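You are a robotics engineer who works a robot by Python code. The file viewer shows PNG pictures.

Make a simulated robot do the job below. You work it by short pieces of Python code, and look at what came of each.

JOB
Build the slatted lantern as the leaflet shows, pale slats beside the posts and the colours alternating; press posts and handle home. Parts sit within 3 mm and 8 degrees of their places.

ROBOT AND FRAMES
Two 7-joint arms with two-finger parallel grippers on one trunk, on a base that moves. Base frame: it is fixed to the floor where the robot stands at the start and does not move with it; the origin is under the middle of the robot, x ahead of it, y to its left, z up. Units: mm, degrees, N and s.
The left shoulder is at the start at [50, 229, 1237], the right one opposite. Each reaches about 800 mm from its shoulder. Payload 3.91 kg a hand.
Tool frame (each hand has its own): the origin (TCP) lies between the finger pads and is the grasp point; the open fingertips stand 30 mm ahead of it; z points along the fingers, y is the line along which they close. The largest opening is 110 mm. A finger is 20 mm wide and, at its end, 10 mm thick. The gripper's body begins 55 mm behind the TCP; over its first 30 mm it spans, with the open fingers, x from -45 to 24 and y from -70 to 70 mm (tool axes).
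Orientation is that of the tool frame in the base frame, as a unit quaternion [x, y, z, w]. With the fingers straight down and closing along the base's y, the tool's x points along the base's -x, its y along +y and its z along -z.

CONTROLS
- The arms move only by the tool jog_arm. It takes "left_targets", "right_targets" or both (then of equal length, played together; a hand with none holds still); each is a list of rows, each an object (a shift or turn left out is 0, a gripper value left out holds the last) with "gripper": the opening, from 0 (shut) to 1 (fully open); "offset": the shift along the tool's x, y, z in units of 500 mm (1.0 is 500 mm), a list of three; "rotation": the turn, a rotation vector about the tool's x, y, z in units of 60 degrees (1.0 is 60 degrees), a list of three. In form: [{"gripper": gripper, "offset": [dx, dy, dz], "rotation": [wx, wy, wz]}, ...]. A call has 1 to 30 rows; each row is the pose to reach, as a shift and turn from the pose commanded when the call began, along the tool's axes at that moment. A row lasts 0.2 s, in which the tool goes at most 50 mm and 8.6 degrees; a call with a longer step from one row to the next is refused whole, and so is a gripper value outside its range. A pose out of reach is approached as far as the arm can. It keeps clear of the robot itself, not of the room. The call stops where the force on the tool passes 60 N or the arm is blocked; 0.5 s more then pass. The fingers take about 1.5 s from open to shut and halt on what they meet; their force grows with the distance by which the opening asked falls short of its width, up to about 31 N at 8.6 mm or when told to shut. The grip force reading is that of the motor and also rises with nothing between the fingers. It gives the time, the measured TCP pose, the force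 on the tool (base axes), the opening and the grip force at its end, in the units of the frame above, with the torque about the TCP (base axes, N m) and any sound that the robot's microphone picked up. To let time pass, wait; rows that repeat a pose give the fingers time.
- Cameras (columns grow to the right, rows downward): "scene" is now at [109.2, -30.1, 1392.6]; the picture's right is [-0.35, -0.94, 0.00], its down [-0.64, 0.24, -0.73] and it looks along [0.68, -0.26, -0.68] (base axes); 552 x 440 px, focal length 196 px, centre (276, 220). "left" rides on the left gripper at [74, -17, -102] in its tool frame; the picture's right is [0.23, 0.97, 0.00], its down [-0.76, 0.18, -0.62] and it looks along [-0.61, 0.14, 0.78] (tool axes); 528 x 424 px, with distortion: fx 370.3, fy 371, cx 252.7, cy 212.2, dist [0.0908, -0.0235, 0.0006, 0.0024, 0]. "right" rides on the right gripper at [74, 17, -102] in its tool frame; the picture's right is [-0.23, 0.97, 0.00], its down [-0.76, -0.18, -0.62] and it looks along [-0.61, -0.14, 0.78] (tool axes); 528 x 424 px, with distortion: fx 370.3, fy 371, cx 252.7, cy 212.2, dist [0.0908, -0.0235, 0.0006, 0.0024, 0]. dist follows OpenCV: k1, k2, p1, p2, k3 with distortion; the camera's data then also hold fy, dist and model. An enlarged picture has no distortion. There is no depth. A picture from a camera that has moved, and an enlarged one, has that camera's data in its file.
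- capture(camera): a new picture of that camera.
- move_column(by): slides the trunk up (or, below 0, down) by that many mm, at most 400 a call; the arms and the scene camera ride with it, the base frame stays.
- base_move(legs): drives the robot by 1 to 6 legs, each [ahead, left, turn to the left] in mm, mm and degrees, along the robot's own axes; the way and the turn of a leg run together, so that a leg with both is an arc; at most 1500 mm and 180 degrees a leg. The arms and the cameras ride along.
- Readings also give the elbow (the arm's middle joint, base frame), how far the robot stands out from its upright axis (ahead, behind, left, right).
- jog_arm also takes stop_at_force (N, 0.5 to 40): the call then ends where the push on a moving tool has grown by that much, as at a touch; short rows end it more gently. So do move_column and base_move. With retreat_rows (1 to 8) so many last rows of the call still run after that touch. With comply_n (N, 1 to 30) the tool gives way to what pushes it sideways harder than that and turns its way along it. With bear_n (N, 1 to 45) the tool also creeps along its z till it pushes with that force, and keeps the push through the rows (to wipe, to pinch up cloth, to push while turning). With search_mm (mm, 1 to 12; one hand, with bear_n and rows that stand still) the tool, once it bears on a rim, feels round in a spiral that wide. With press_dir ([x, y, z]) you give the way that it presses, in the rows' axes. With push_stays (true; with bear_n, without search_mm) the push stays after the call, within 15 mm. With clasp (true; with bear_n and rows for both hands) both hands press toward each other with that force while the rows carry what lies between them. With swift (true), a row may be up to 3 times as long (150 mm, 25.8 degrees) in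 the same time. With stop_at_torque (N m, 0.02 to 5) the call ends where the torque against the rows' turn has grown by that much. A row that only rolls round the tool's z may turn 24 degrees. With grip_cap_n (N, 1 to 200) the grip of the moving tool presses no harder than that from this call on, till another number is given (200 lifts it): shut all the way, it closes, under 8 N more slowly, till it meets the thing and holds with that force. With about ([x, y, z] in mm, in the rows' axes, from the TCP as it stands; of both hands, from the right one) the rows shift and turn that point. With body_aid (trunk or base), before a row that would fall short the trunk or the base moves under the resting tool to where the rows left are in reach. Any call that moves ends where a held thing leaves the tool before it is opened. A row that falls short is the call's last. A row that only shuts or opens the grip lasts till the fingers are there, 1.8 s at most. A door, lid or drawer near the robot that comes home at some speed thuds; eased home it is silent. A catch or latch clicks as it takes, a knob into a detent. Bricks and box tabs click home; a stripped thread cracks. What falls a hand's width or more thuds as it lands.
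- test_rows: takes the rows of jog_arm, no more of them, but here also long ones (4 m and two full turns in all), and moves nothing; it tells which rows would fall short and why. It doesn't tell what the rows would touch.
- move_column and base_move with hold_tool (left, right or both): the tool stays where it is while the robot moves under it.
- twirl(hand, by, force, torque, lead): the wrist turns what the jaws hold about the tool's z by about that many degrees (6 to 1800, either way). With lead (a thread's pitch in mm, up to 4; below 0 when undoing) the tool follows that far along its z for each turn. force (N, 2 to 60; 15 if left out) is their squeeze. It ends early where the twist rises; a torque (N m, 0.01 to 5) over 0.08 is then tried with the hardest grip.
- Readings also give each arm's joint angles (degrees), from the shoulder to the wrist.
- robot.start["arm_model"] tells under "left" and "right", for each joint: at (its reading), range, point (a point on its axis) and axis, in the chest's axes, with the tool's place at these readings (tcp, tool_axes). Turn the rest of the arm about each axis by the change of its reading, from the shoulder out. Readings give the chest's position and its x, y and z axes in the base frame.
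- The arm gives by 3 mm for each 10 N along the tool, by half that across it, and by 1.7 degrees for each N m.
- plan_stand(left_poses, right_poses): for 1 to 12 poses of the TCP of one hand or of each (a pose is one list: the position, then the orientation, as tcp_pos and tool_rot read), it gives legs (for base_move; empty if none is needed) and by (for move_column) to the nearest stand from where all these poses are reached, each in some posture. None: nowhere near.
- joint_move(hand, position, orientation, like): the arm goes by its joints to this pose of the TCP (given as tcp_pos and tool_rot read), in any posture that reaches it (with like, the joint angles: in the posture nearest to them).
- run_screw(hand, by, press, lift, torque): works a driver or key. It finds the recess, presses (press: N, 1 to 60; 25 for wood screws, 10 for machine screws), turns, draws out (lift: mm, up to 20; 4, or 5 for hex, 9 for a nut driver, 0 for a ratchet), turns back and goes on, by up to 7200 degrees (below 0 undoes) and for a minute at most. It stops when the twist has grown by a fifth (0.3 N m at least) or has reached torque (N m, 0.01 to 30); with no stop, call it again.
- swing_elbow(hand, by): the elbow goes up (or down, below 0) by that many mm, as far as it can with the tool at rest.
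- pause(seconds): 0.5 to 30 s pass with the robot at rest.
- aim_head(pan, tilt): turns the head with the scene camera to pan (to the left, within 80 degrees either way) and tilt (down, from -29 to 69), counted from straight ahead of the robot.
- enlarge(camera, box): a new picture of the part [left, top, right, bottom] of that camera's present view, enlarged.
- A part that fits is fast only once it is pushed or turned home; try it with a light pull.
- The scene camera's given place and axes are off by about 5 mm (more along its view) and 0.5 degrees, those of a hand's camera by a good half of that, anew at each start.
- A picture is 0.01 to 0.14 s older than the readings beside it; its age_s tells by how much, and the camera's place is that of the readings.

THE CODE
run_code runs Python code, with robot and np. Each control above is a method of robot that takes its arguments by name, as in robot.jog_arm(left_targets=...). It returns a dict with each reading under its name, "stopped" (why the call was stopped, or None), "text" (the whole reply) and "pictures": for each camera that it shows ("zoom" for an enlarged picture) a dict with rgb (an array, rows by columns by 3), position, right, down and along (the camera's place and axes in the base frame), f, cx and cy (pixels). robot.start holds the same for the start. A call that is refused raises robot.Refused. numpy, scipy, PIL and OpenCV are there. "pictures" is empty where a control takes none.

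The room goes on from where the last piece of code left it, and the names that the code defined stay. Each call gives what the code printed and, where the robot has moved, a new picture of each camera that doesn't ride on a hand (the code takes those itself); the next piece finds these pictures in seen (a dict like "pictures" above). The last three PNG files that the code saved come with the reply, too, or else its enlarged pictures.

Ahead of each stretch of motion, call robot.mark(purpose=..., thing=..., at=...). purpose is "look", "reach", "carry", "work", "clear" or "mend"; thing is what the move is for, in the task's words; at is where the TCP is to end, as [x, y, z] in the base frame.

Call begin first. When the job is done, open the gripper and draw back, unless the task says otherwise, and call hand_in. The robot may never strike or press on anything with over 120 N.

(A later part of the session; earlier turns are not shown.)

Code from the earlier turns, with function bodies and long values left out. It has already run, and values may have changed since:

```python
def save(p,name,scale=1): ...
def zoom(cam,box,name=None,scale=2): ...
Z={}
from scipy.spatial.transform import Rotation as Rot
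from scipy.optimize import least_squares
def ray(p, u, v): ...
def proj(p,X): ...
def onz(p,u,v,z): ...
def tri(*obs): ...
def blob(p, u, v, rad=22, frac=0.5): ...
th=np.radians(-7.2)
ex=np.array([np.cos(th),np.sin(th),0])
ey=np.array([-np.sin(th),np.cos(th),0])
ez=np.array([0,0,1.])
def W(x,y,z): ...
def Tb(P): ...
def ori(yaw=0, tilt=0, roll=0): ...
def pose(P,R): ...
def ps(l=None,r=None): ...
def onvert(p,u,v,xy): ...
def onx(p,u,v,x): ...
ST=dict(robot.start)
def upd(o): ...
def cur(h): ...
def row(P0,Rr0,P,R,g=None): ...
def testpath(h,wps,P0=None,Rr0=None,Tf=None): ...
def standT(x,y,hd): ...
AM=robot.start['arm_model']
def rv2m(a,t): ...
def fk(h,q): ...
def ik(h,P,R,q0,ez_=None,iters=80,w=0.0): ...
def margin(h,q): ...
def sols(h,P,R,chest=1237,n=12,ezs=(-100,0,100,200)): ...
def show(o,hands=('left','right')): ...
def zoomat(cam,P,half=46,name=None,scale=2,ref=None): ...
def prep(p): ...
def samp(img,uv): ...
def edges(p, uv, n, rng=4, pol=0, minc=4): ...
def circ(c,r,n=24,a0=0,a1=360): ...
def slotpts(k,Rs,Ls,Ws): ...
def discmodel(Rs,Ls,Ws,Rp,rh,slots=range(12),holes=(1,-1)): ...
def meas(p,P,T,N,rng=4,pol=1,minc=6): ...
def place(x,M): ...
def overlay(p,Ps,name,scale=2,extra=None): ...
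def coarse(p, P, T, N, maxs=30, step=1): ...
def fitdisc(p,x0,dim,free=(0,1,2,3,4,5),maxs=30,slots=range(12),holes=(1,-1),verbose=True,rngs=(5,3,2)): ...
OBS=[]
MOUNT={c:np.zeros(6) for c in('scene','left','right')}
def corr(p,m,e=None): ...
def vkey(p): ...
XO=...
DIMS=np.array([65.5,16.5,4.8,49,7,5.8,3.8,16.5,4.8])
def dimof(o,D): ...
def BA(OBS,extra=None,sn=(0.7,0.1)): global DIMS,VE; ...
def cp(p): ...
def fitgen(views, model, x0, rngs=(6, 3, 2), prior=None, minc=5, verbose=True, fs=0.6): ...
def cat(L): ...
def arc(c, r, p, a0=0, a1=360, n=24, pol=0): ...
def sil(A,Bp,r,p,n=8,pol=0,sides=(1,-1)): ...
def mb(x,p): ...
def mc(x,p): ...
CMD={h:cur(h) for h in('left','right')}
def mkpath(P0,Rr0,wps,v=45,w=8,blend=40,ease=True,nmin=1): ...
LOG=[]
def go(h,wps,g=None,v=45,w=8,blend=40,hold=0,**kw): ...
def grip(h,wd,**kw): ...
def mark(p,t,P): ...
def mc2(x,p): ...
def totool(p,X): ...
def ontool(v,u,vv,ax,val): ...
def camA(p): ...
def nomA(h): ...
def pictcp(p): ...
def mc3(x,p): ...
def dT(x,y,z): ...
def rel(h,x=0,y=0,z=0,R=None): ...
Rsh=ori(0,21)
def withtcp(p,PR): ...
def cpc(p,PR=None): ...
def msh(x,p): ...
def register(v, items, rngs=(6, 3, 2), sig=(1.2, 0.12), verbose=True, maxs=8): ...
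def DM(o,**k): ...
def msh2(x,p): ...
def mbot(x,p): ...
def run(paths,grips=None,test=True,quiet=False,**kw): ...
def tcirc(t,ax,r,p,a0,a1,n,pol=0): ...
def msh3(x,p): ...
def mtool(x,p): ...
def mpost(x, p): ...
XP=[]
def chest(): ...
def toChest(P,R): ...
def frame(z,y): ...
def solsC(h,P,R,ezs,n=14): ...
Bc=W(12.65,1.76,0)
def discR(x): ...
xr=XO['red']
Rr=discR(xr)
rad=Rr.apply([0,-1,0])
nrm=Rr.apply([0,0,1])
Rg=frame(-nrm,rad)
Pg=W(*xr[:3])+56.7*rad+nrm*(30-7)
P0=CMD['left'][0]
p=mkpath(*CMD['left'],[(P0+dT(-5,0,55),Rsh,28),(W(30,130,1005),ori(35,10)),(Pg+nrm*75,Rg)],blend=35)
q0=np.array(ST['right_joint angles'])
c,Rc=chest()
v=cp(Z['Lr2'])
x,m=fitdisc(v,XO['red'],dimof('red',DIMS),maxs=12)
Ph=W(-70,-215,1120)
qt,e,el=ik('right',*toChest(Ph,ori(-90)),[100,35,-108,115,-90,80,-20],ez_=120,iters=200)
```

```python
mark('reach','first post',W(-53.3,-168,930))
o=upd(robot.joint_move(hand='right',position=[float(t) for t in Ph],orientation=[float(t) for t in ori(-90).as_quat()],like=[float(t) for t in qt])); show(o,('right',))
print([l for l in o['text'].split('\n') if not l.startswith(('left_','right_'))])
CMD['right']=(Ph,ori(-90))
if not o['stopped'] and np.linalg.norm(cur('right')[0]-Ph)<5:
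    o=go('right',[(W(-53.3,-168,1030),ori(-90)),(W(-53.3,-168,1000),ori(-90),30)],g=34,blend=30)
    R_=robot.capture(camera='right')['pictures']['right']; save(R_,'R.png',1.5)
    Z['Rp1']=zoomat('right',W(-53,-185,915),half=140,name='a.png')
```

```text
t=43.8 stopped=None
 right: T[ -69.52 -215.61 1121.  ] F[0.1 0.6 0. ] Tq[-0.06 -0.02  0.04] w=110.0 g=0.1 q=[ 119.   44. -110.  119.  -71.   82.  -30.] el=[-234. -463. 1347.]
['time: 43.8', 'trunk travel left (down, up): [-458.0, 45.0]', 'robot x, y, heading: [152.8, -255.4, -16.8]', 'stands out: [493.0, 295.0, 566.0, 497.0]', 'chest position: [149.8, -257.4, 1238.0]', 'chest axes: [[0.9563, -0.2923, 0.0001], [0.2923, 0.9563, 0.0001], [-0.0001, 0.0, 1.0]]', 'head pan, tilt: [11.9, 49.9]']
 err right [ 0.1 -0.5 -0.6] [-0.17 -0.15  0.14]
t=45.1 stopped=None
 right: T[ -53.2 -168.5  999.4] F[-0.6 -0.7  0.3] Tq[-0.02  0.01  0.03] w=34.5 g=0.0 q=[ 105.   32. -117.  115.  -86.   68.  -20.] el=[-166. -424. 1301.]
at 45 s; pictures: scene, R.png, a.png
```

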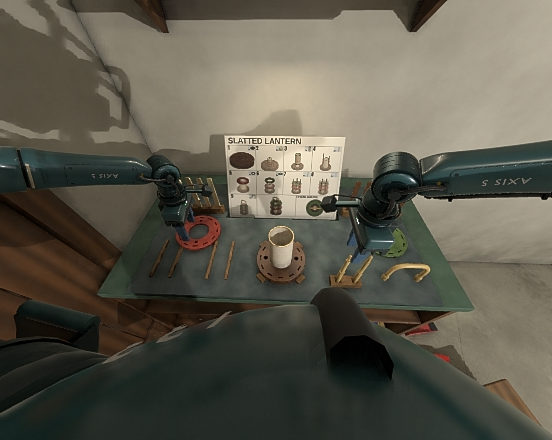

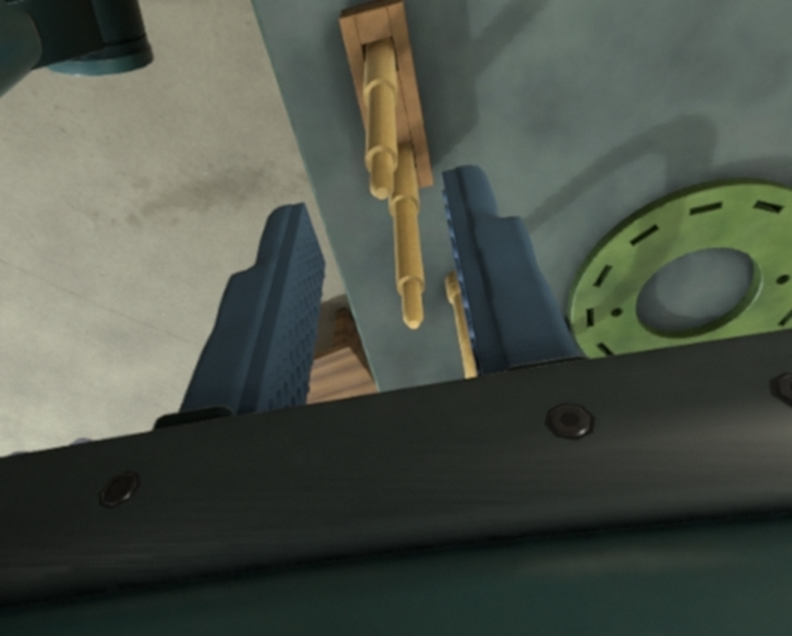

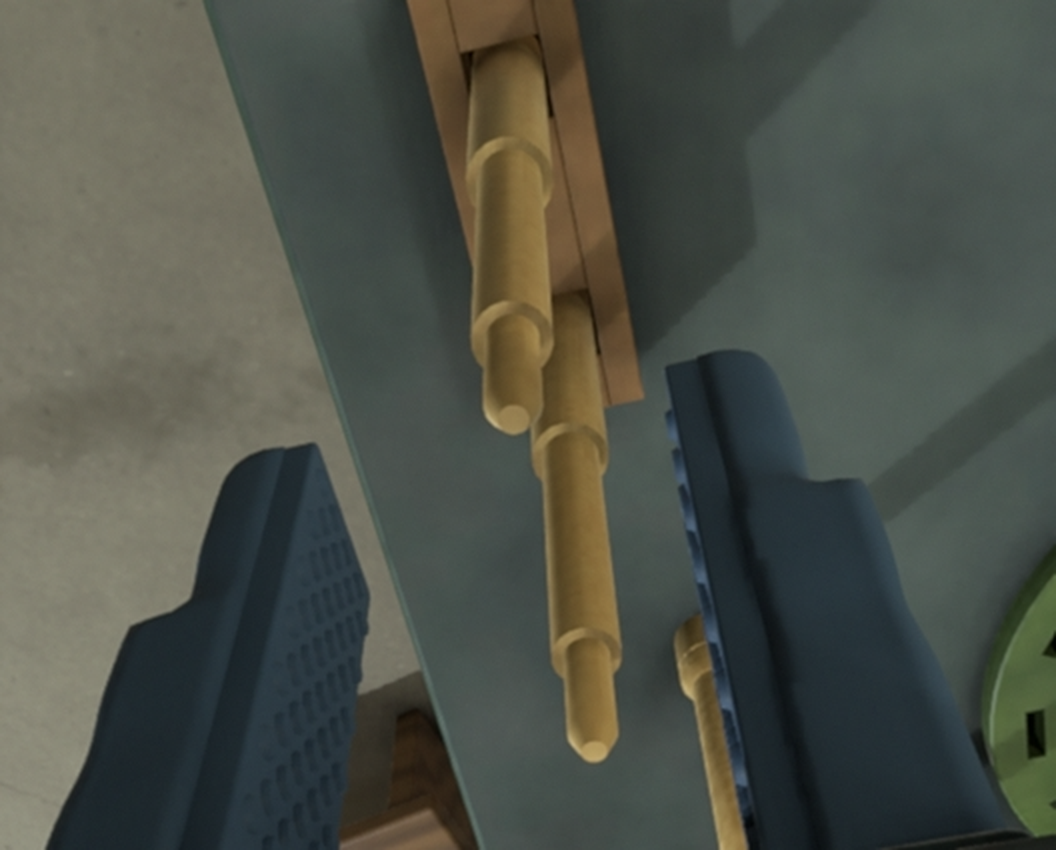

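```python
Z['Rg2']=zoomat('right',W(114,-361,806),half=90)
v=cp(Z['Rg2']); x,m=fitdisc(v,XO['green'],dimof('green',DIMS),maxs=25); OBS.append(('Rg2','green',m))
OBS=[o_ for o_ in OBS if o_[0]!='Rh']
v=cp(Z['Rh']); x,m=fitdisc(v,XO['green'],dimof('green',DIMS),free=(0,1,2,3),maxs=10,slots=(7,8,9,10),holes=(-1,))
M_=discmodel(*dimof('green',DIMS)); q,n,ok=meas(v,*place(x,M_),rng=2); ok&=(q[:,1]<390-0.135*q[:,0])&(np.abs(((proj(v,place(x,M_)[0])-q)*n).sum(1))<1); OBS.append(('Rh','green',(q,n,ok)))
def fullm(k,o,keep,v):
    M_=DM(o); P=place(XO[o],M_); q,n,ok=meas(v,*P,rng=2); ok&=np.abs(((proj(v,P[0])-q)*n).sum(1))<0.8
    idx=np.r_[np.repeat(np.arange(12),14),np.full(20,12),np.full(20,13)]; ok&=np.isin(idx,keep); return (k,o,(q,n,ok))
OBS=[o_ for o_ in OBS if o_[0] not in('shL4','shL10','Lb2')]
OBS.append(fullm('Lb2','base',(0,1,2,3,4,5,7,8,9,10,11,12,13),register(cp(Z['Lb2']),[(XO['base'],DM('base'))],verbose=False)))
for k in('shL4','shL5','shL8','shL10'): OBS.append(fullm(k,'base',(1,2,3,10,12),register(cp(Z[k]),[(XO['base'],DM('base',slots=(1,2,3,10),holes=(1,)))],verbose=False)))
OBS.append(fullm('base4','base',range(14),register(cp(Z['base4']),[(XO['base'],DM('base'))],verbose=False)))
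FING=[('cL4',56.1,[(186,252,1,-1),(947,417,1,1),(864,625,-1,1)]),('shL',91.4,[(157,347,1,-1),(890,506,1,1),(832,621,-1,1)]),('Lb2c',36.5,[(341,403,1,-1),(845,517,1,1)]),
      ('Rp1',34.5,[(317,443,1,-1),(371,597,-1,-1),(666,367,1,1)])]
FD=np.array([1.,10.,30.])
def BA(OBS,sn=(0.8,0.1)):
    global DIMS,VE,FD
    views=sorted({vkey(Z[k]) for k,_,_ in OBS}); objs=sorted({o for _,o,_ in OBS}); cams=['scene','left','right']
    x0=np.r_[np.concatenate([MOUNT[c] for c in cams]),DIMS,FD,np.concatenate([XO[o] for o in objs]),np.concatenate([VE.get(v,np.zeros(6)) for v in views])]
    nd=len(DIMS); io=18+nd+3; iv=io+6*len(objs); FT={k:pictcp(Z[k]) for k,_,_ in FING}
    def f(x,det=False):
        r=[]; D=x[18:18+nd]; fd=x[18+nd:io]; Ms={o:place(x[io+6*i:io+6*i+6],discmodel(*dimof(o.split('_')[0],D)))[0] for i,o in enumerate(objs)}
        for k,o,(q,n,ok) in OBS:
            p=Z[k]; ci=cams.index(p['cam']); vi=views.index(vkey(p))
            pc=corr(p,x[6*ci:6*ci+6],x[iv+6*vi:iv+6*vi+6]); rr=((proj(pc,Ms[o])-q)*n).sum(1)[ok]
            if det: print(k,rr.std().round(2),len(rr),end='; ')
            r.append(rr/0.7)
        for k,w,cs in FING:
            p=Z[k]; ci=cams.index(p['cam']); pc=corr(p,x[6*ci:6*ci+6]); P,R=FT[k]
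            X=np.array([P+R.apply([sx*fd[1],sy*(w/2+fd[0]),fd[2]]) for _,_,sx,sy in cs]); rr=(proj(pc,X)-np.array(cs)[:,:2]/2).ravel()
            if det: print(k,rr)
            r.append(rr/1.5)
        r.append((fd-[0.7,10,30])/[0.7,0.3,0.4])
        r.append(x[:6]/np.array([4,4,7,.5,.5,.5])); r.append(x[6:18]/np.tile([2.5,2.5,3.5,.3,.3,.3],2))
        r.append(x[iv:]/np.tile([sn[0]]*3+[sn[1]]*3,len(views)))
        for i,o in enumerate(objs):
            if o in('base','green'): r.append(x[io+6*i+4:io+6*i+6]/0.03)
        return np.concatenate(r)
    r=least_squares(f,x0,max_nfev=6); x=r.x; sd=np.sqrt(np.diag(np.linalg.pinv(r.jac.T@r.jac)))
    for i,c in enumerate(cams): MOUNT[c]=x[6*i:6*i+6]; print(c,MOUNT[c],sd[6*i:6*i+6])
    DIMS=x[18:18+nd]; FD=x[18+nd:io]; print('dims',DIMS,FD)
    for i,o in enumerate(objs): XO[o]=x[io+6*i:io+6*i+6]; print(o,XO[o],sd[io+6*i:io+6*i+6])
    VE={v:x[iv+6*i:iv+6*i+6] for i,v in enumerate(views)}
    for v in views: print(v[0],np.array(v[1:]),VE[v])
    f(x,True)
BA(OBS)
```

```text
[ 115.34 -366.47  800.59  -87.75   -0.27    0.06] n 129 / 208 rms 0.13
[ 119.17 -362.15  800.73  -87.87    0.      0.01] n 69 / 76 rms 0.17
scene [-0.99 -0.67 11.55  0.13 -0.28  0.28] [0.71 0.7  0.9  0.06 0.07 0.08]
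left [-2.22 -2.32 -0.9   0.06  0.13 -0.07] [0.23 0.3  0.63 0.06 0.08 0.07]
right [-0.42  2.81  0.09 -0.14  0.02 -0.01] [0.33 0.45 0.89 0.11 0.1  0.1 ]
dims [65.92 16.92  4.74 48.95  7.21  5.53  3.8  16.94  4.75] [ 1.03  9.91 29.95]
base [ 13.63   1.32 817.33  -0.3   -0.    -0.  ] [0.42 0.31 0.69 0.07 0.03 0.03]
green [ 115.27 -361.38  803.63  -87.58    0.      0.  ] [0.71 0.62 0.79 0.08 0.03 0.03]
red [120.46 303.44 807.83 -83.41   2.83   2.11] [0.57 0.53 0.74 0.07 0.05 0.05]
left [ 341.5   18.6 1251.5] [ 0.36  0.01 -0.28 -0.01  0.04 -0.  ]
left [ 457.2 -316.4 1020.4] [ 0.5   0.09  0.54 -0.02  0.03  0.03]
left [ 458.8 -316.  1027.9] [ 0.22 -0.17  0.22 -0.    0.02  0.01]
left [ 460.2 -316.7 1035.5] [ 0.56 -0.46 -0.28  0.04  0.02  0.04]
left [ 460.4 -314.  1027.2] [-0.87  0.22 -0.73  0.01 -0.05 -0.03]
left [ 481.  -338.4 1251.2] [-0.07  0.57 -0.13 -0.04 -0.03  0.08]
left [ 499.2 -318.4  975.8] [-0.3   0.8   0.42 -0.02 -0.02 -0.01]
left [ 500.7 -320.5  956. ] [-0.36 -0.9   0.1  -0.01 -0.02 -0.02]
left [ 685.5 -108.9 1009.1] [ 0.35 -0.18 -0.15  0.02  0.05  0.  ]
right [ 240.5 -593.8 1154.9] [ 0.22  0.36 -0.01 -0.04  0.03 -0.02]
right [ 513.9 -402.9 1101.4] [-0.14 -0.26  0.04  0.03 -0.02  0.02]
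scene [ 109.2  -30.1 1392.6] [ 0.29 -0.07  0.06  0.   -0.   -0.  ]
scene [ 245.4 -316.9 1392.7] [-0.   -0.06  0.03  0.01  0.01  0.  ]
scene [ 257.  -273.2 1382.9] [-0.29  0.06  0.06 -0.   -0.    0.01]
scene [ 257.  -273.  1384.1] [-0.05  0.03  0.01 -0.01 -0.01  0.01]
base 0.13 208; base2 0.14 208; base3 0.14 208; Lb1 0.14 135; ring 0.18 188; red2 0.15 208; red3 0.16 208; Lring 0.13 207; rt 0.15 196; green2 0.15 208; green3 0.16 208; Lb3 0.18 152; Lr2 0.11 138; Rg2 0.13 129; Rh 0.15 67; Lb2 0.15 146; shL4 0.13 50; shL5 0.11 57; shL8 0.12 58; shL10 0.13 57; base4 0.13 208; cL4 [-0.72  1.64  0.9  -0.36 -0.89 -1.13]
shL [ 0.21  0.73  0.26 -1.55 -0.87  0.57]
Lb2c [-0.28  1.65  0.83 -2.03]
Rp1 [ 0.01 -0.61 -0.02  0.64 -0.08  0.15]
at 45 s; pictures: 187_zoom.png
```

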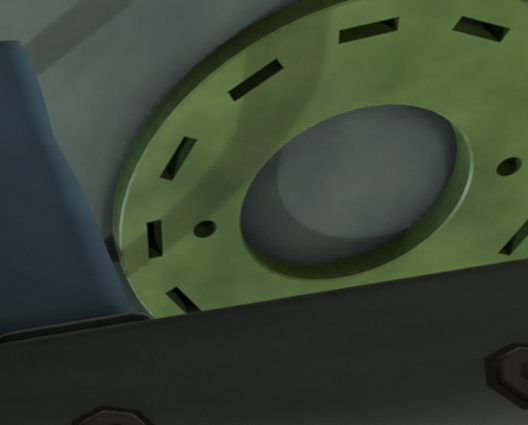

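```python
ZM=795.4
def mpost(x,p,z0=None):
    b=W(x[0],x[1],ZM); ax=dT(x[2]/160,x[3]/160,1); ax/=np.linalg.norm(ax); A=lambda s:b+s*ax
    return cat([sil(A(30),A(x[4]-4),x[7],p,pol=0),sil(A(x[4]+14),A(x[5]-4),x[8],p,pol=0),sil(A(x[5]+10),A(x[6]-7),x[9],p,n=4,pol=0),
                arc(A(x[4]),x[7],p,-60,60,8),arc(A(x[5]),x[8],p,-60,60,8),arc(A(x[6]),1.9,p,130,230,5,-1)])
pv=[cp(Z['rt']),cp(Z['green2']),cp(Z['posts']),cp(Z['Rp1'])]
XP=[fitgen(pv,mpost,x+np.r_[1,0,np.zeros(8)],rngs=(6,3,2)) for x in XP]
overlay(pv[3],[mpost(x,pv[3])[0] for x in XP],'a.png')
vv=cpc(Z['Rp1']); x=fitgen([vv],mpost,XP[0],rngs=(6,3,2),prior=[3,3,.3,.3,.1,.1,.1,.05,.05,.05])
pz=ZM+132; Pp=W(x[0]+x[2]*.8,x[1]+x[3]*.8,pz); print(Tb(Pp))
o=go('right',[(Pp,ori(-90))],v=28,g=28)
Z['Rp2']=zoomat('right',Pp+dT(0,0,-40),half=170,name='b.png')
vv=cpc(Z['Rp2']); x=fitgen([vv],mpost,x,rngs=(6,3,2),prior=[3,3,.3,.3,.1,.1,.1,.05,.05,.05])
```

```text
[ -52.41 -168.41   -0.06    0.15   76.69  138.54  160.19    7.06    5.26    3.55] sd [0.06 0.1  0.09 0.13 0.22 0.15 0.13 0.04 0.03 0.03] n 213 inl 197 med 0.23
[ -52.59 -218.34   -0.09    0.16   76.56  138.52  160.16    7.04    5.26    3.55] sd [0.09 0.11 0.12 0.16 0.18 0.13 0.11 0.04 0.03 0.04] n 230 inl 213 med 0.19
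[ -53.14 -166.95    0.41   -0.14   76.69  138.54  160.21    7.07    5.28    3.56] sd [0.08 0.23 0.11 0.27 0.1  0.09 0.1  0.04 0.03 0.03] n 67 inl 64 med 0.12
[ -52.8  -167.07  927.4 ]
 err right [-0.69 -1.47 -2.1 ] [-0.33 -0.14 -0.02]
t=46.2 stopped=None
 right: T[ -53.5  -168.53  925.3 ] F[-0.6 -0.5 -0.5] Tq[0.02 0.02 0.01] w=28.5 g=0.0 q=[  97.   29. -122.  111.  -95.   61.  -18.] el=[-155. -413. 1260.]
[ -52.47 -166.89    0.39   -0.34   76.67  138.56  160.21    7.08    5.16    3.42] sd [0.08 0.21 0.1  0.3  0.1  0.1  0.1  0.04 0.04 0.04] n 64 inl 59 med 0.16
at 46 s; pictures: scene, a.png, b.png
```

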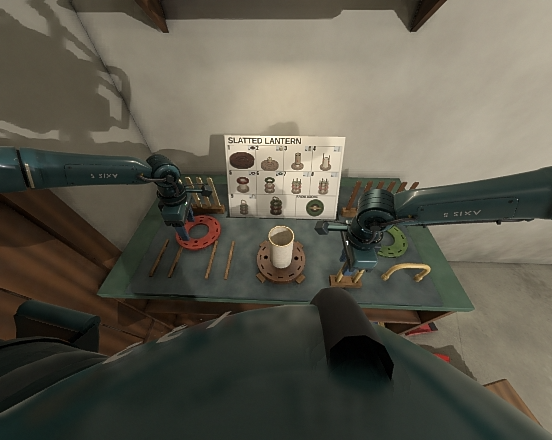

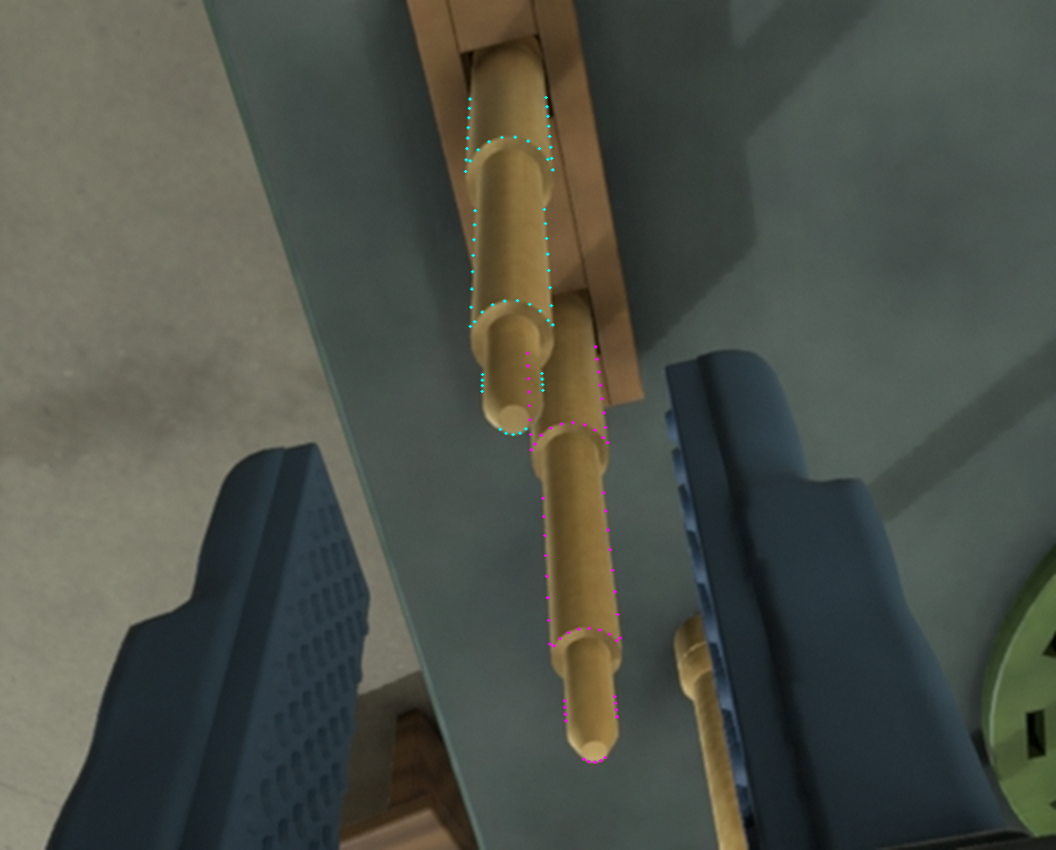

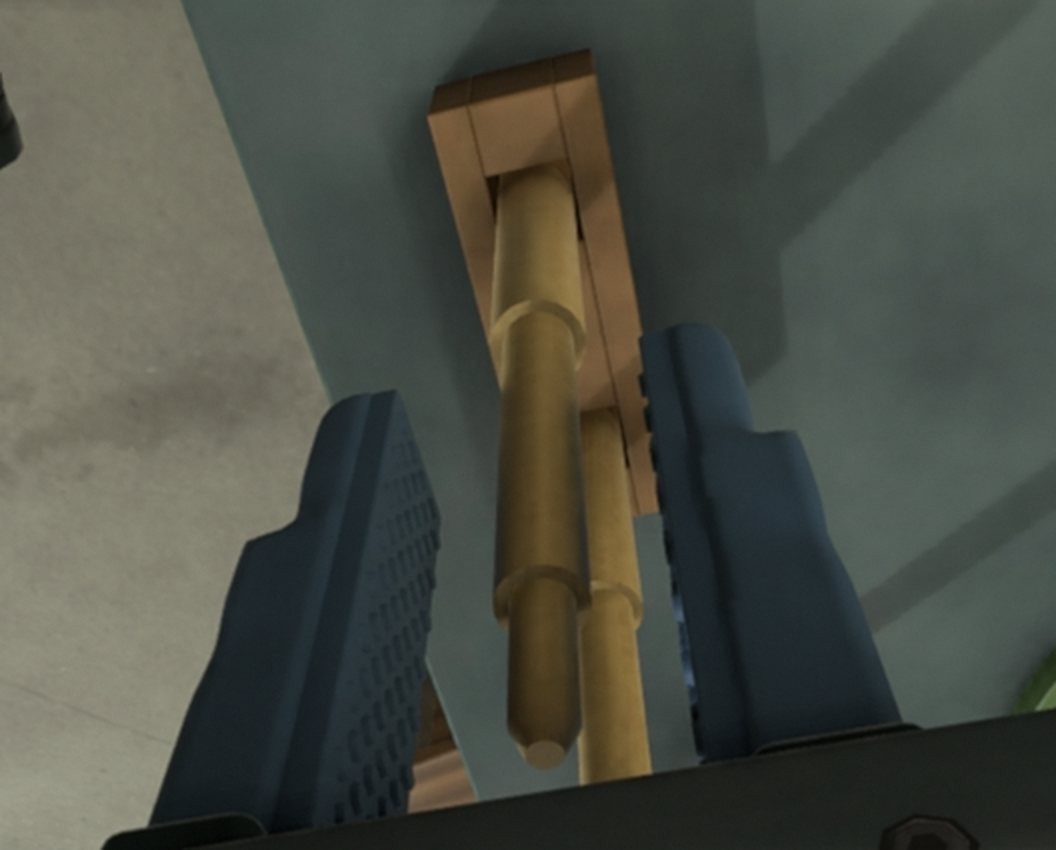

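```python
o=grip('right',0,grip_cap_n=200)
assert 7<ST['right_gripper_width']<12
Bx=XO['base']; 
def bpt(r,ang,z): a=np.radians(ang+Bx[3]); return W(Bx[0]+r*np.cos(a),Bx[1]+r*np.sin(a),z)
HL=bpt(DIMS[3],90,Bx[2]); HR=bpt(DIMS[3],-90,Bx[2]); print(Tb(HL),Tb(HR))
R90=ori(-90); hz=Bx[2]+132
mark('carry','first post',HL+dT(0,0,132-16))
o=go('right',[(Pp+dT(0,0,50),R90,28),(W(-56,-40,hz+28),R90),(W(-48,50,hz+24),R90,36),(W(-3,60,hz+16),R90,24),(HL+dT(0,0,132+6),R90,14)],blend=22)
Z['Rp3']=zoomat('right',HL,half=230,name='a.png'); Z['Rp3z']=zoomat('right',HL,half=60,name='b.png'); Z['Sp3']=zoomat('scene',W(13,20,860),name='c.png')
```

```text
err right [ 0.17 -0.35 -0.1 ] [-0.1  -0.24  0.07]
t=47.0 stopped=None
 right: T[ -52.63 -167.42  927.3 ] F[-0.1 -0.3  0.6] Tq[-0.01  0.01 -0.01] w=9.1 g=31.2 q=[  97.   29. -122.  111.  -95.   62.  -18.] el=[-153. -411. 1262.]
 left_mean force: [0.03, 0.05, 0.08]
 right_mean force: [-0.21, -0.02, -0.18]
[ 13.88  50.27 817.33] [ 13.37 -47.63 817.33]
 err right [-2.07 -0.19 -0.03] [ 0.08 -0.09 -0.02]
t=49.9 stopped=None
 right: T[ 11.82  50.08 955.3 ] F[-0.2  0.4 -0.9] Tq[-0.04  0.02  0.03] w=9.1 g=31.2 q=[  92.  -10. -110.   74.  -82.   71.  -18.] el=[ -95. -212. 1240.]
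at 50 s; pictures: scene, a.png, b.png, c.png
```

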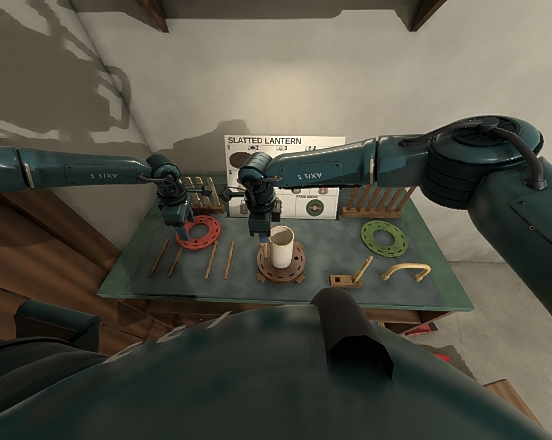

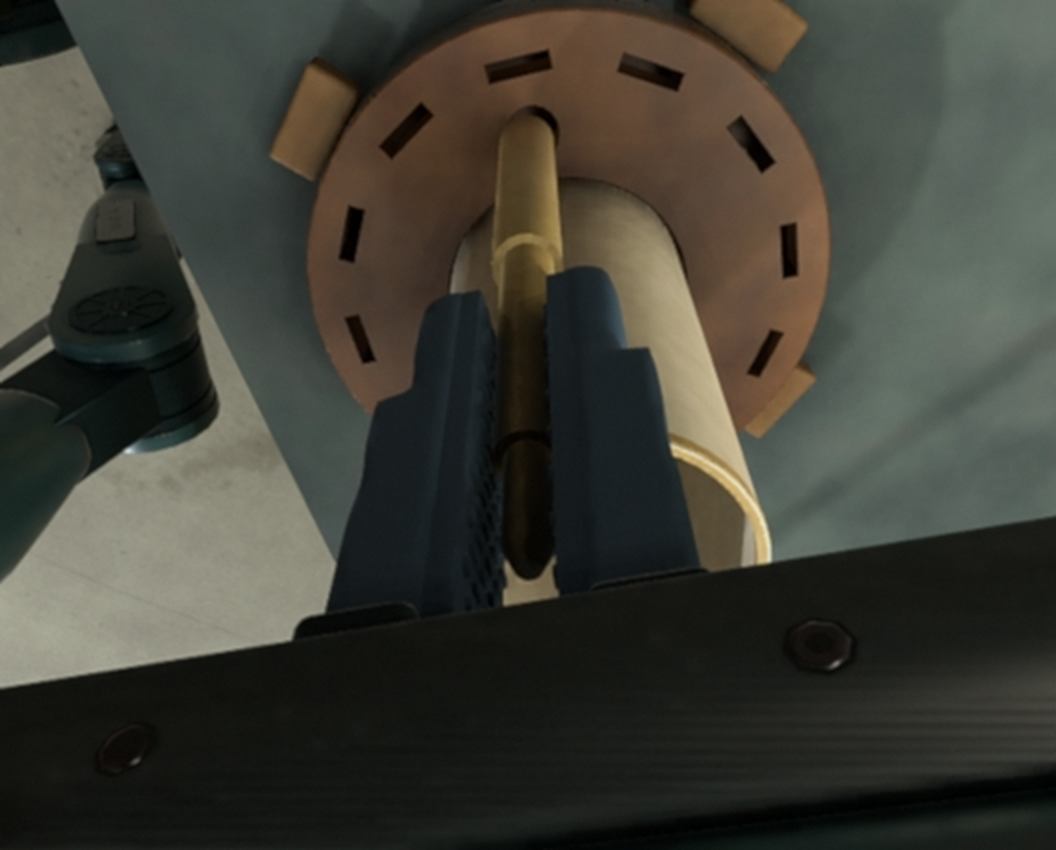

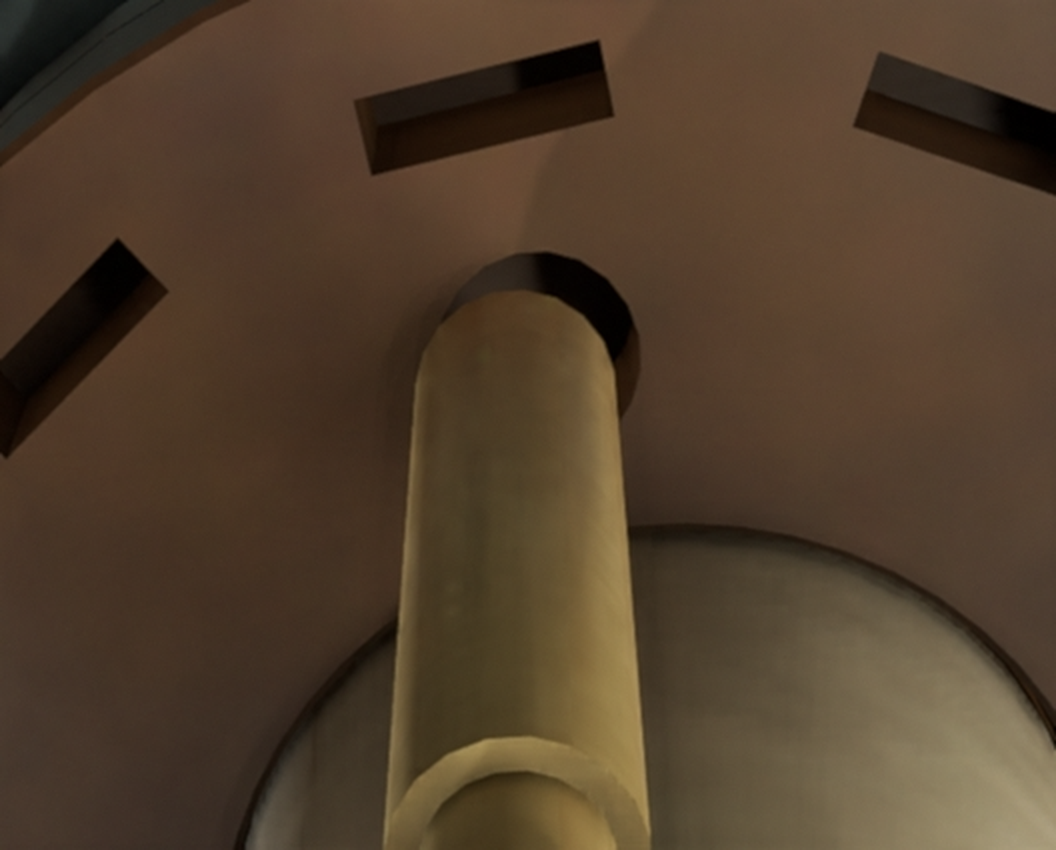

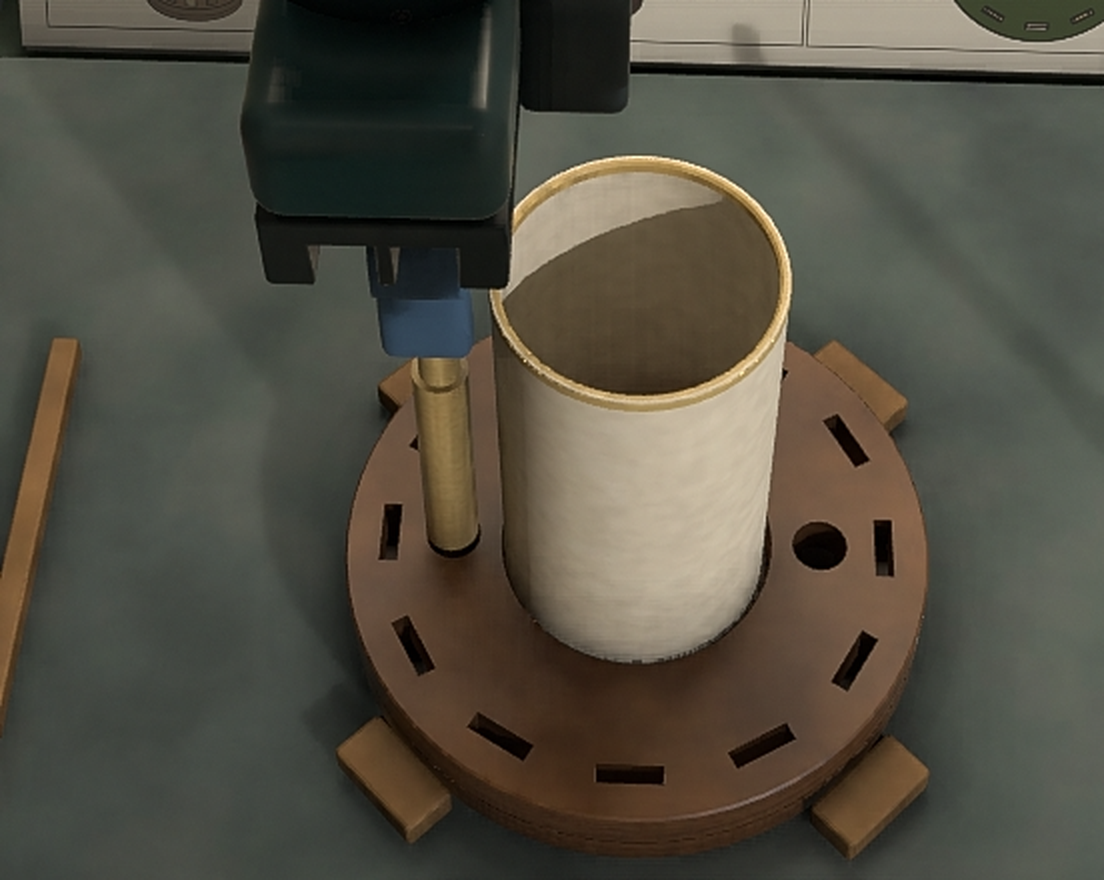

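```python
def postcheck(H,hand_sees=True,zb=823.3,sl_s=(3,4,5,6,7,8,9,10),sl_h=(0,1,2,3,4,5,6,7,11),hs=(-1,)):
    zs=zoomat('scene',W(13,Tb(H)[1]*0.4,860)); vs=register(cp(zs),[(XO['base'],DM('base',slots=sl_s,holes=hs))])
    zw=zoomat('right',H,half=170); base=cpc(zw); vh=register(base,[(XO['base'],DM('base',slots=sl_h,holes=()))])
    zz=zoomat('right',H+dT(0,0,40),half=70); vz=corr(cpc(zz),vh['e'])
    def mp(x,p):
        b=W(x[0],x[1],x[2]); ax=dT(x[3]/160,x[4]/160,1); ax/=np.linalg.norm(ax); A=lambda s:b+s*ax
        L=[arc(A(76.6),7.03,p,-60,60,8)]
        if p['cam']=='scene' or hand_sees:
            lo=max(8,Bx[2]+10-x[2]); L+=[sil(A(lo),A(68),7.03,p,n=10)]
            if zb>818: L+=[arc(A(x[5]),7.03,p,-60,60,10,-1)]
        else: L+=[sil(A(66),A(73),7.03,p,n=4),sil(A(84),A(98),5.26,p,n=6)]
        return cat(L)
    h=Tb(H); x=fitgen([vs,vz],mp,[h[0],h[1],zb,0,0,1.5],rngs=(22,10,4,2),prior=[5,5,2,3,3,2])
    overlay(vs,[mp(x,vs)[0]],'a.png'); overlay(vz,[mp(x,vz)[0]],'b.png')
    print('foot offset',x[0]-h[0],x[1]-h[1],'height',x[2]-h[2],'tilt per160',x[3],x[4]); return x,vs,vh,zw
x,vs,vh,zw=postcheck(HL)
Z['Rp3w']=zw; OBS.append(fullm('Rp3w','base',(0,1,2,3,4,5,6,7,11),vh))
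```

```text
reg scene shift [0.02 0.06 0.  ] [-0.01 -0.01  0.02] n 132 rms 0.12
reg right shift [-1.46 -1.17  0.24] [ 0.12 -0.16  0.07] n 112 rms 0.17
[ 12.2   50.16 823.13  -0.07  -0.76   0.75] sd [0.03 0.05 0.17 0.12 0.19 0.25] n 82 inl 79 med 0.2
foot offset -1.6813464658311794 -0.1099365079946395 height 5.800095563572654 tilt per160 -0.06756864072005407 -0.7590702837915113
at 50 s; pictures: a.png, b.png
```

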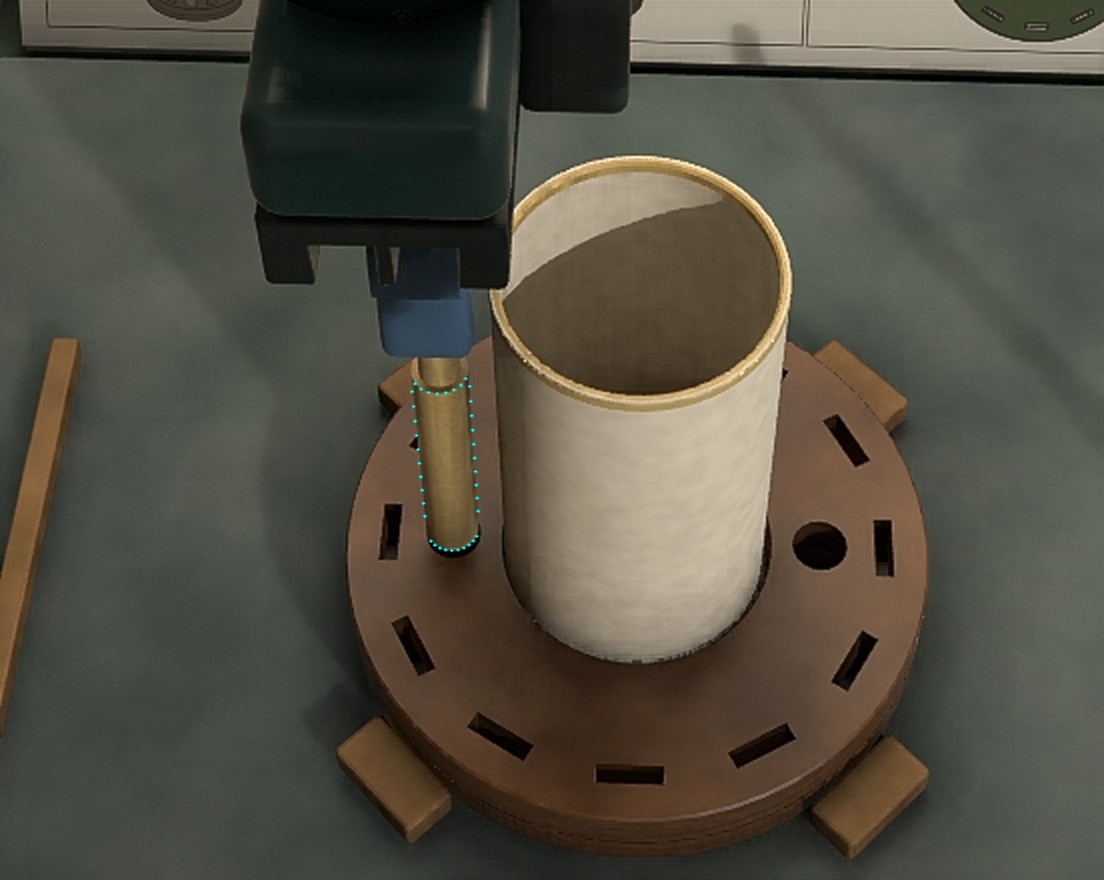

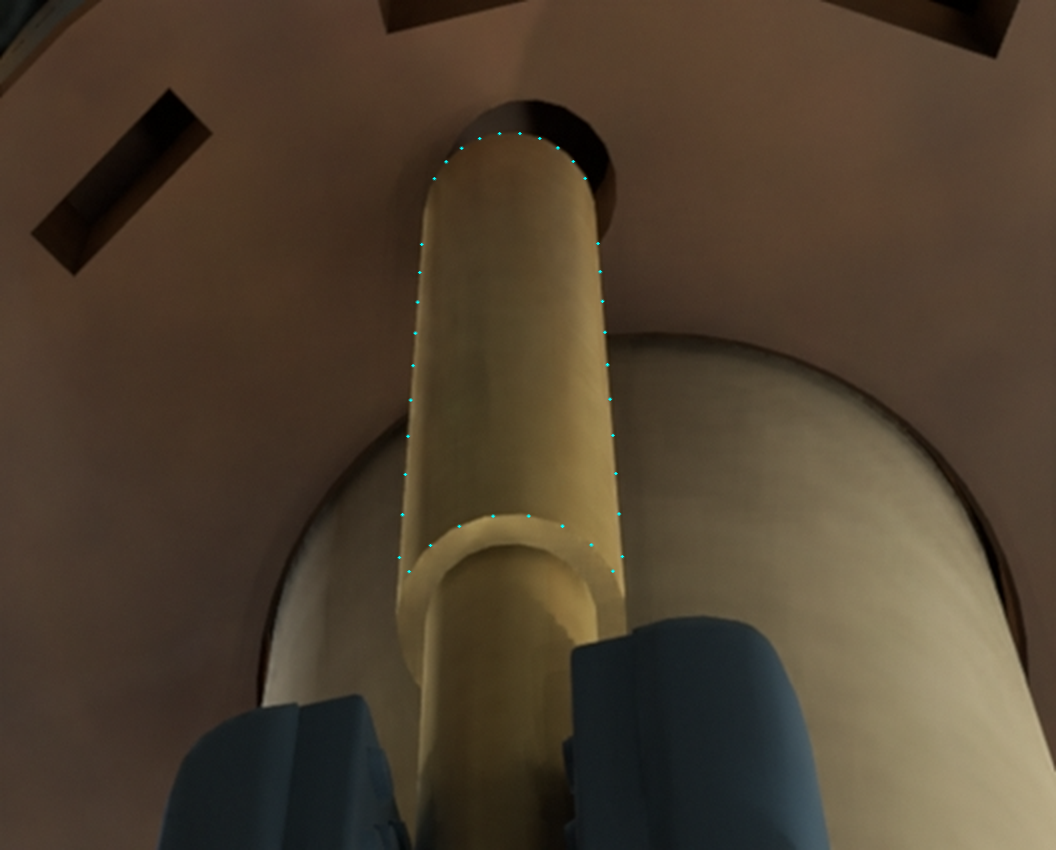

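```python
def adj(h,pivot,d,rv=(0,0,0),base=None):
    # rv: rotation vector in degrees about table axes, about the pivot; then shift d (table axes)
    P,R=base or CMD[h]; Q=Rot.from_rotvec(np.radians(dT(*rv))); return (pivot+Q.apply(P-pivot)+dT(*d),Q*R)
def untilt(tx,ty,L): return (np.degrees(ty/L),-np.degrees(tx/L),0)
t=adj('right',W(*x[:3]),(1.68,0.11,-4.3),untilt(x[3],x[4],160))
o=run({'right':[(t[0]+dT(0,0,2.5),t[1]),t]})
x,vs,vh,zw=postcheck(HL,zb=818.8)
```

```text
err right [-0.58 -0.12  0.67] [-0.14 -0.11  0.07]
t=50.6 stopped=None
 right: T[ 15.04  50.89 951.7 ] F[ 0.  -0.6  0.5] Tq[-0.01 -0.01  0.01] w=9.1 g=30.7 q=[  91.  -10. -111.   72.  -82.   71.  -19.] el=[ -93. -211. 1241.]
reg scene shift [ 0.15  0.02 -0.  ] [-0.02 -0.02  0.02] n 132 rms 0.12
reg right shift [ 0.   -1.92  1.03] [-0.01 -0.12  0.13] n 112 rms 0.15
[ 15.42  48.98 819.94   0.02   0.47   0.61] sd [0.03 0.07 0.16 0.1  0.21 0.27] n 80 inl 76 med 0.17
foot offset 1.5376488064177956 -1.2856012901550784 height 2.613228448322161 tilt per160 0.020138224516461373 0.4666712946482105
at 51 s; pictures: scene, a.png, b.png
```

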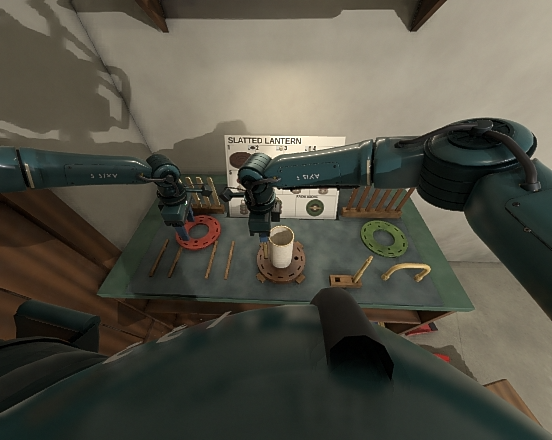

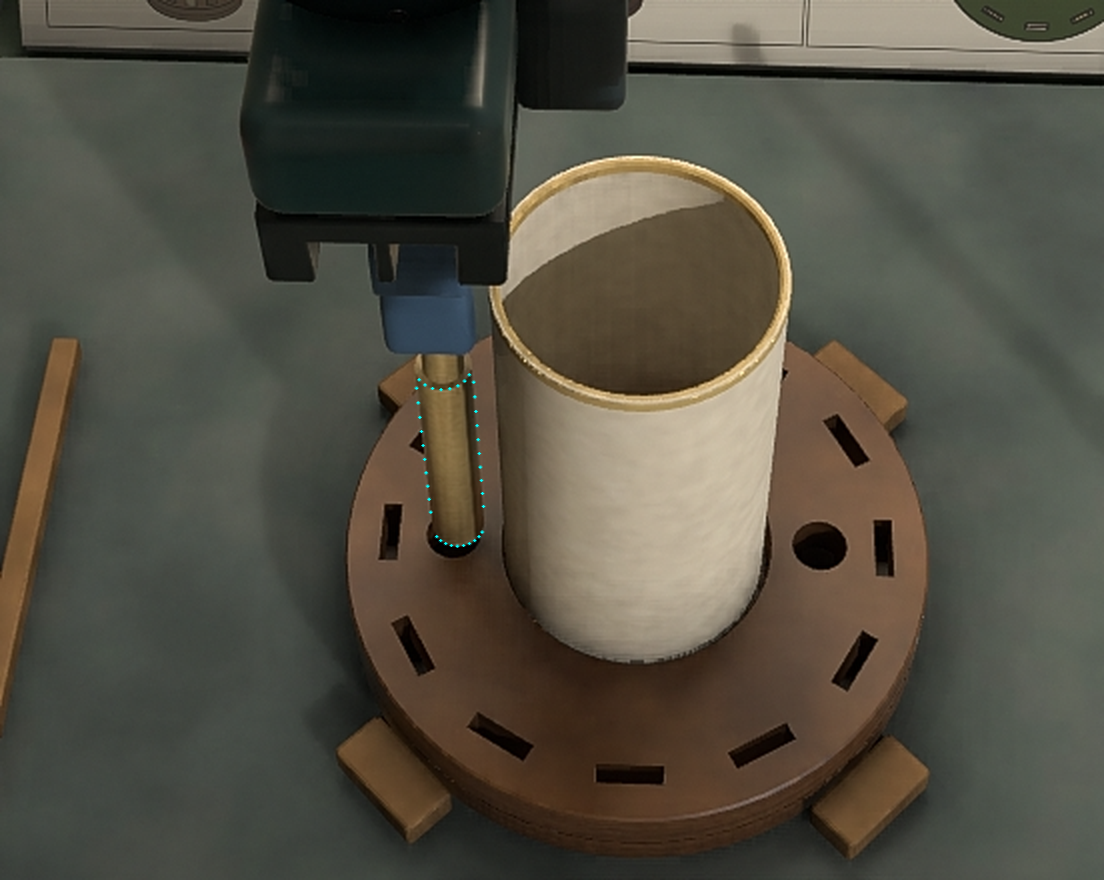

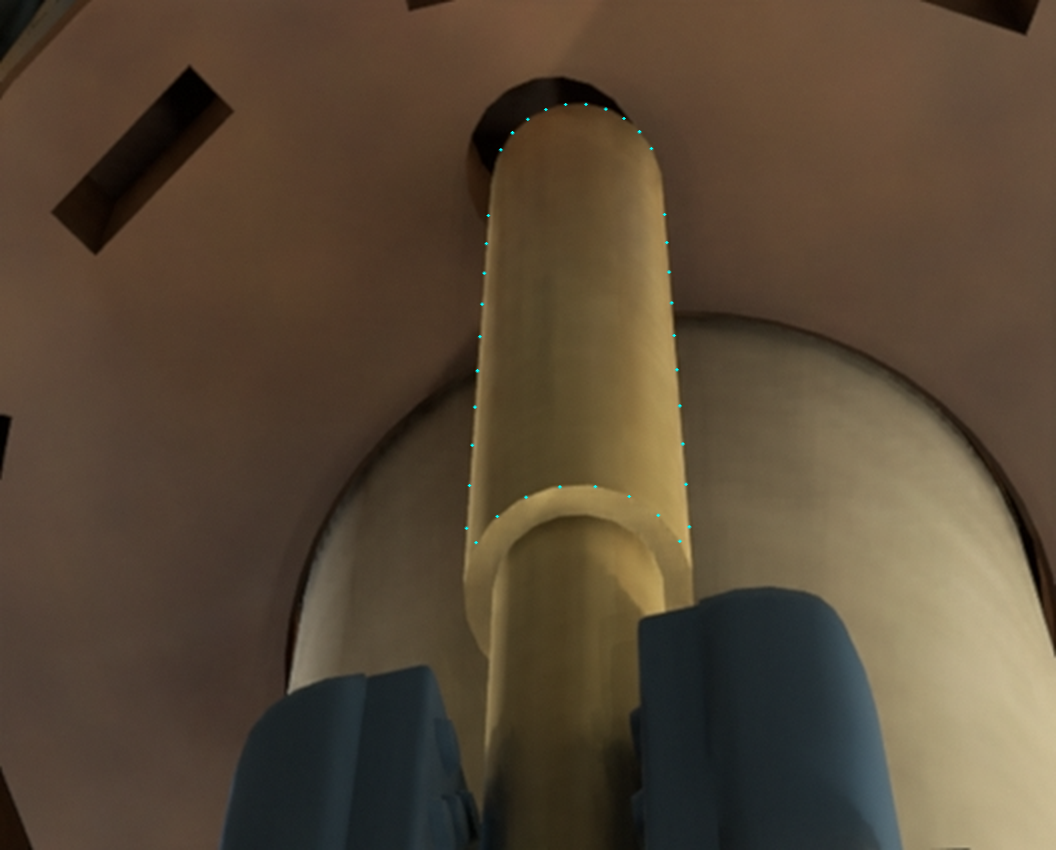

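```python
x,vs,vh,zw=postcheck(HL,zb=819.9); print(zw['age_s'])
print(Tb(pictcp(zw)[0]),Tb(CMD['right'][0]))
for l in LOG: print(l[0],np.round([l[1]@ex,l[1]@ey,l[1][2]],1),np.round(l[2],2))
```

```text
reg scene shift [0.15 0.04 0.01] [-0.02 -0.02  0.02] n 132 rms 0.12
reg right shift [-0.04 -1.89  1.02] [-0.02 -0.11  0.13] n 112 rms 0.15
[ 15.42  48.99 819.95  -0.01   0.48   0.61] sd [0.03 0.06 0.16 0.1  0.21 0.27] n 81 inl 77 med 0.17
foot offset 1.5334853025842712 -1.2750930139809356 height 2.6159593778138515 tilt per160 -0.007629196151965831 0.48481279031522345
0.017
[ 16.69  50.27 951.58] [ 15.62  51.01 951.03]
left [-1.4  0.3 -1.6] [-0.11  0.12 -0.37]
left [ 1.5 -0.   0. ] [-0.11  0.01 -0.02]
left [1.5 0.1 0.1] [-0.11  0.01 -0.02]
left [1.1 0.9 0.8] [-0.11  0.01 -0.02]
left [ 0.2  0.8 -0.1] [-0.11  0.01 -0.14]
left [ 0.1  1.1 -1. ] [-0.25 -0.12 -0.31]
left [-0.5  0.8  0.5] [-0.11 -0.13  0.18]
left [-0.5  0.7  0.5] [-0.11 -0.13  0.18]
left [-0.1 -0.8 -0.1] [-0.11 -0.13  0.18]
left [1.  1.  0.4] [-0.11 -0.13  0.18]
left [1.4 1.1 1.5] [ 0.1  -0.08 -0.06]
right [ 0.1 -0.5 -0.6] [-0.17 -0.15  0.14]
right [-0.7 -1.5 -2.1] [-0.33 -0.14 -0.02]
right [ 0.2 -0.4 -0.1] [-0.1  -0.24  0.07]
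right [-2.1 -0.2 -0. ] [ 0.08 -0.09 -0.02]
right [-0.6 -0.1  0.7] [-0.14 -0.11  0.07]
at 51 s; pictures: a.png, b.png
```

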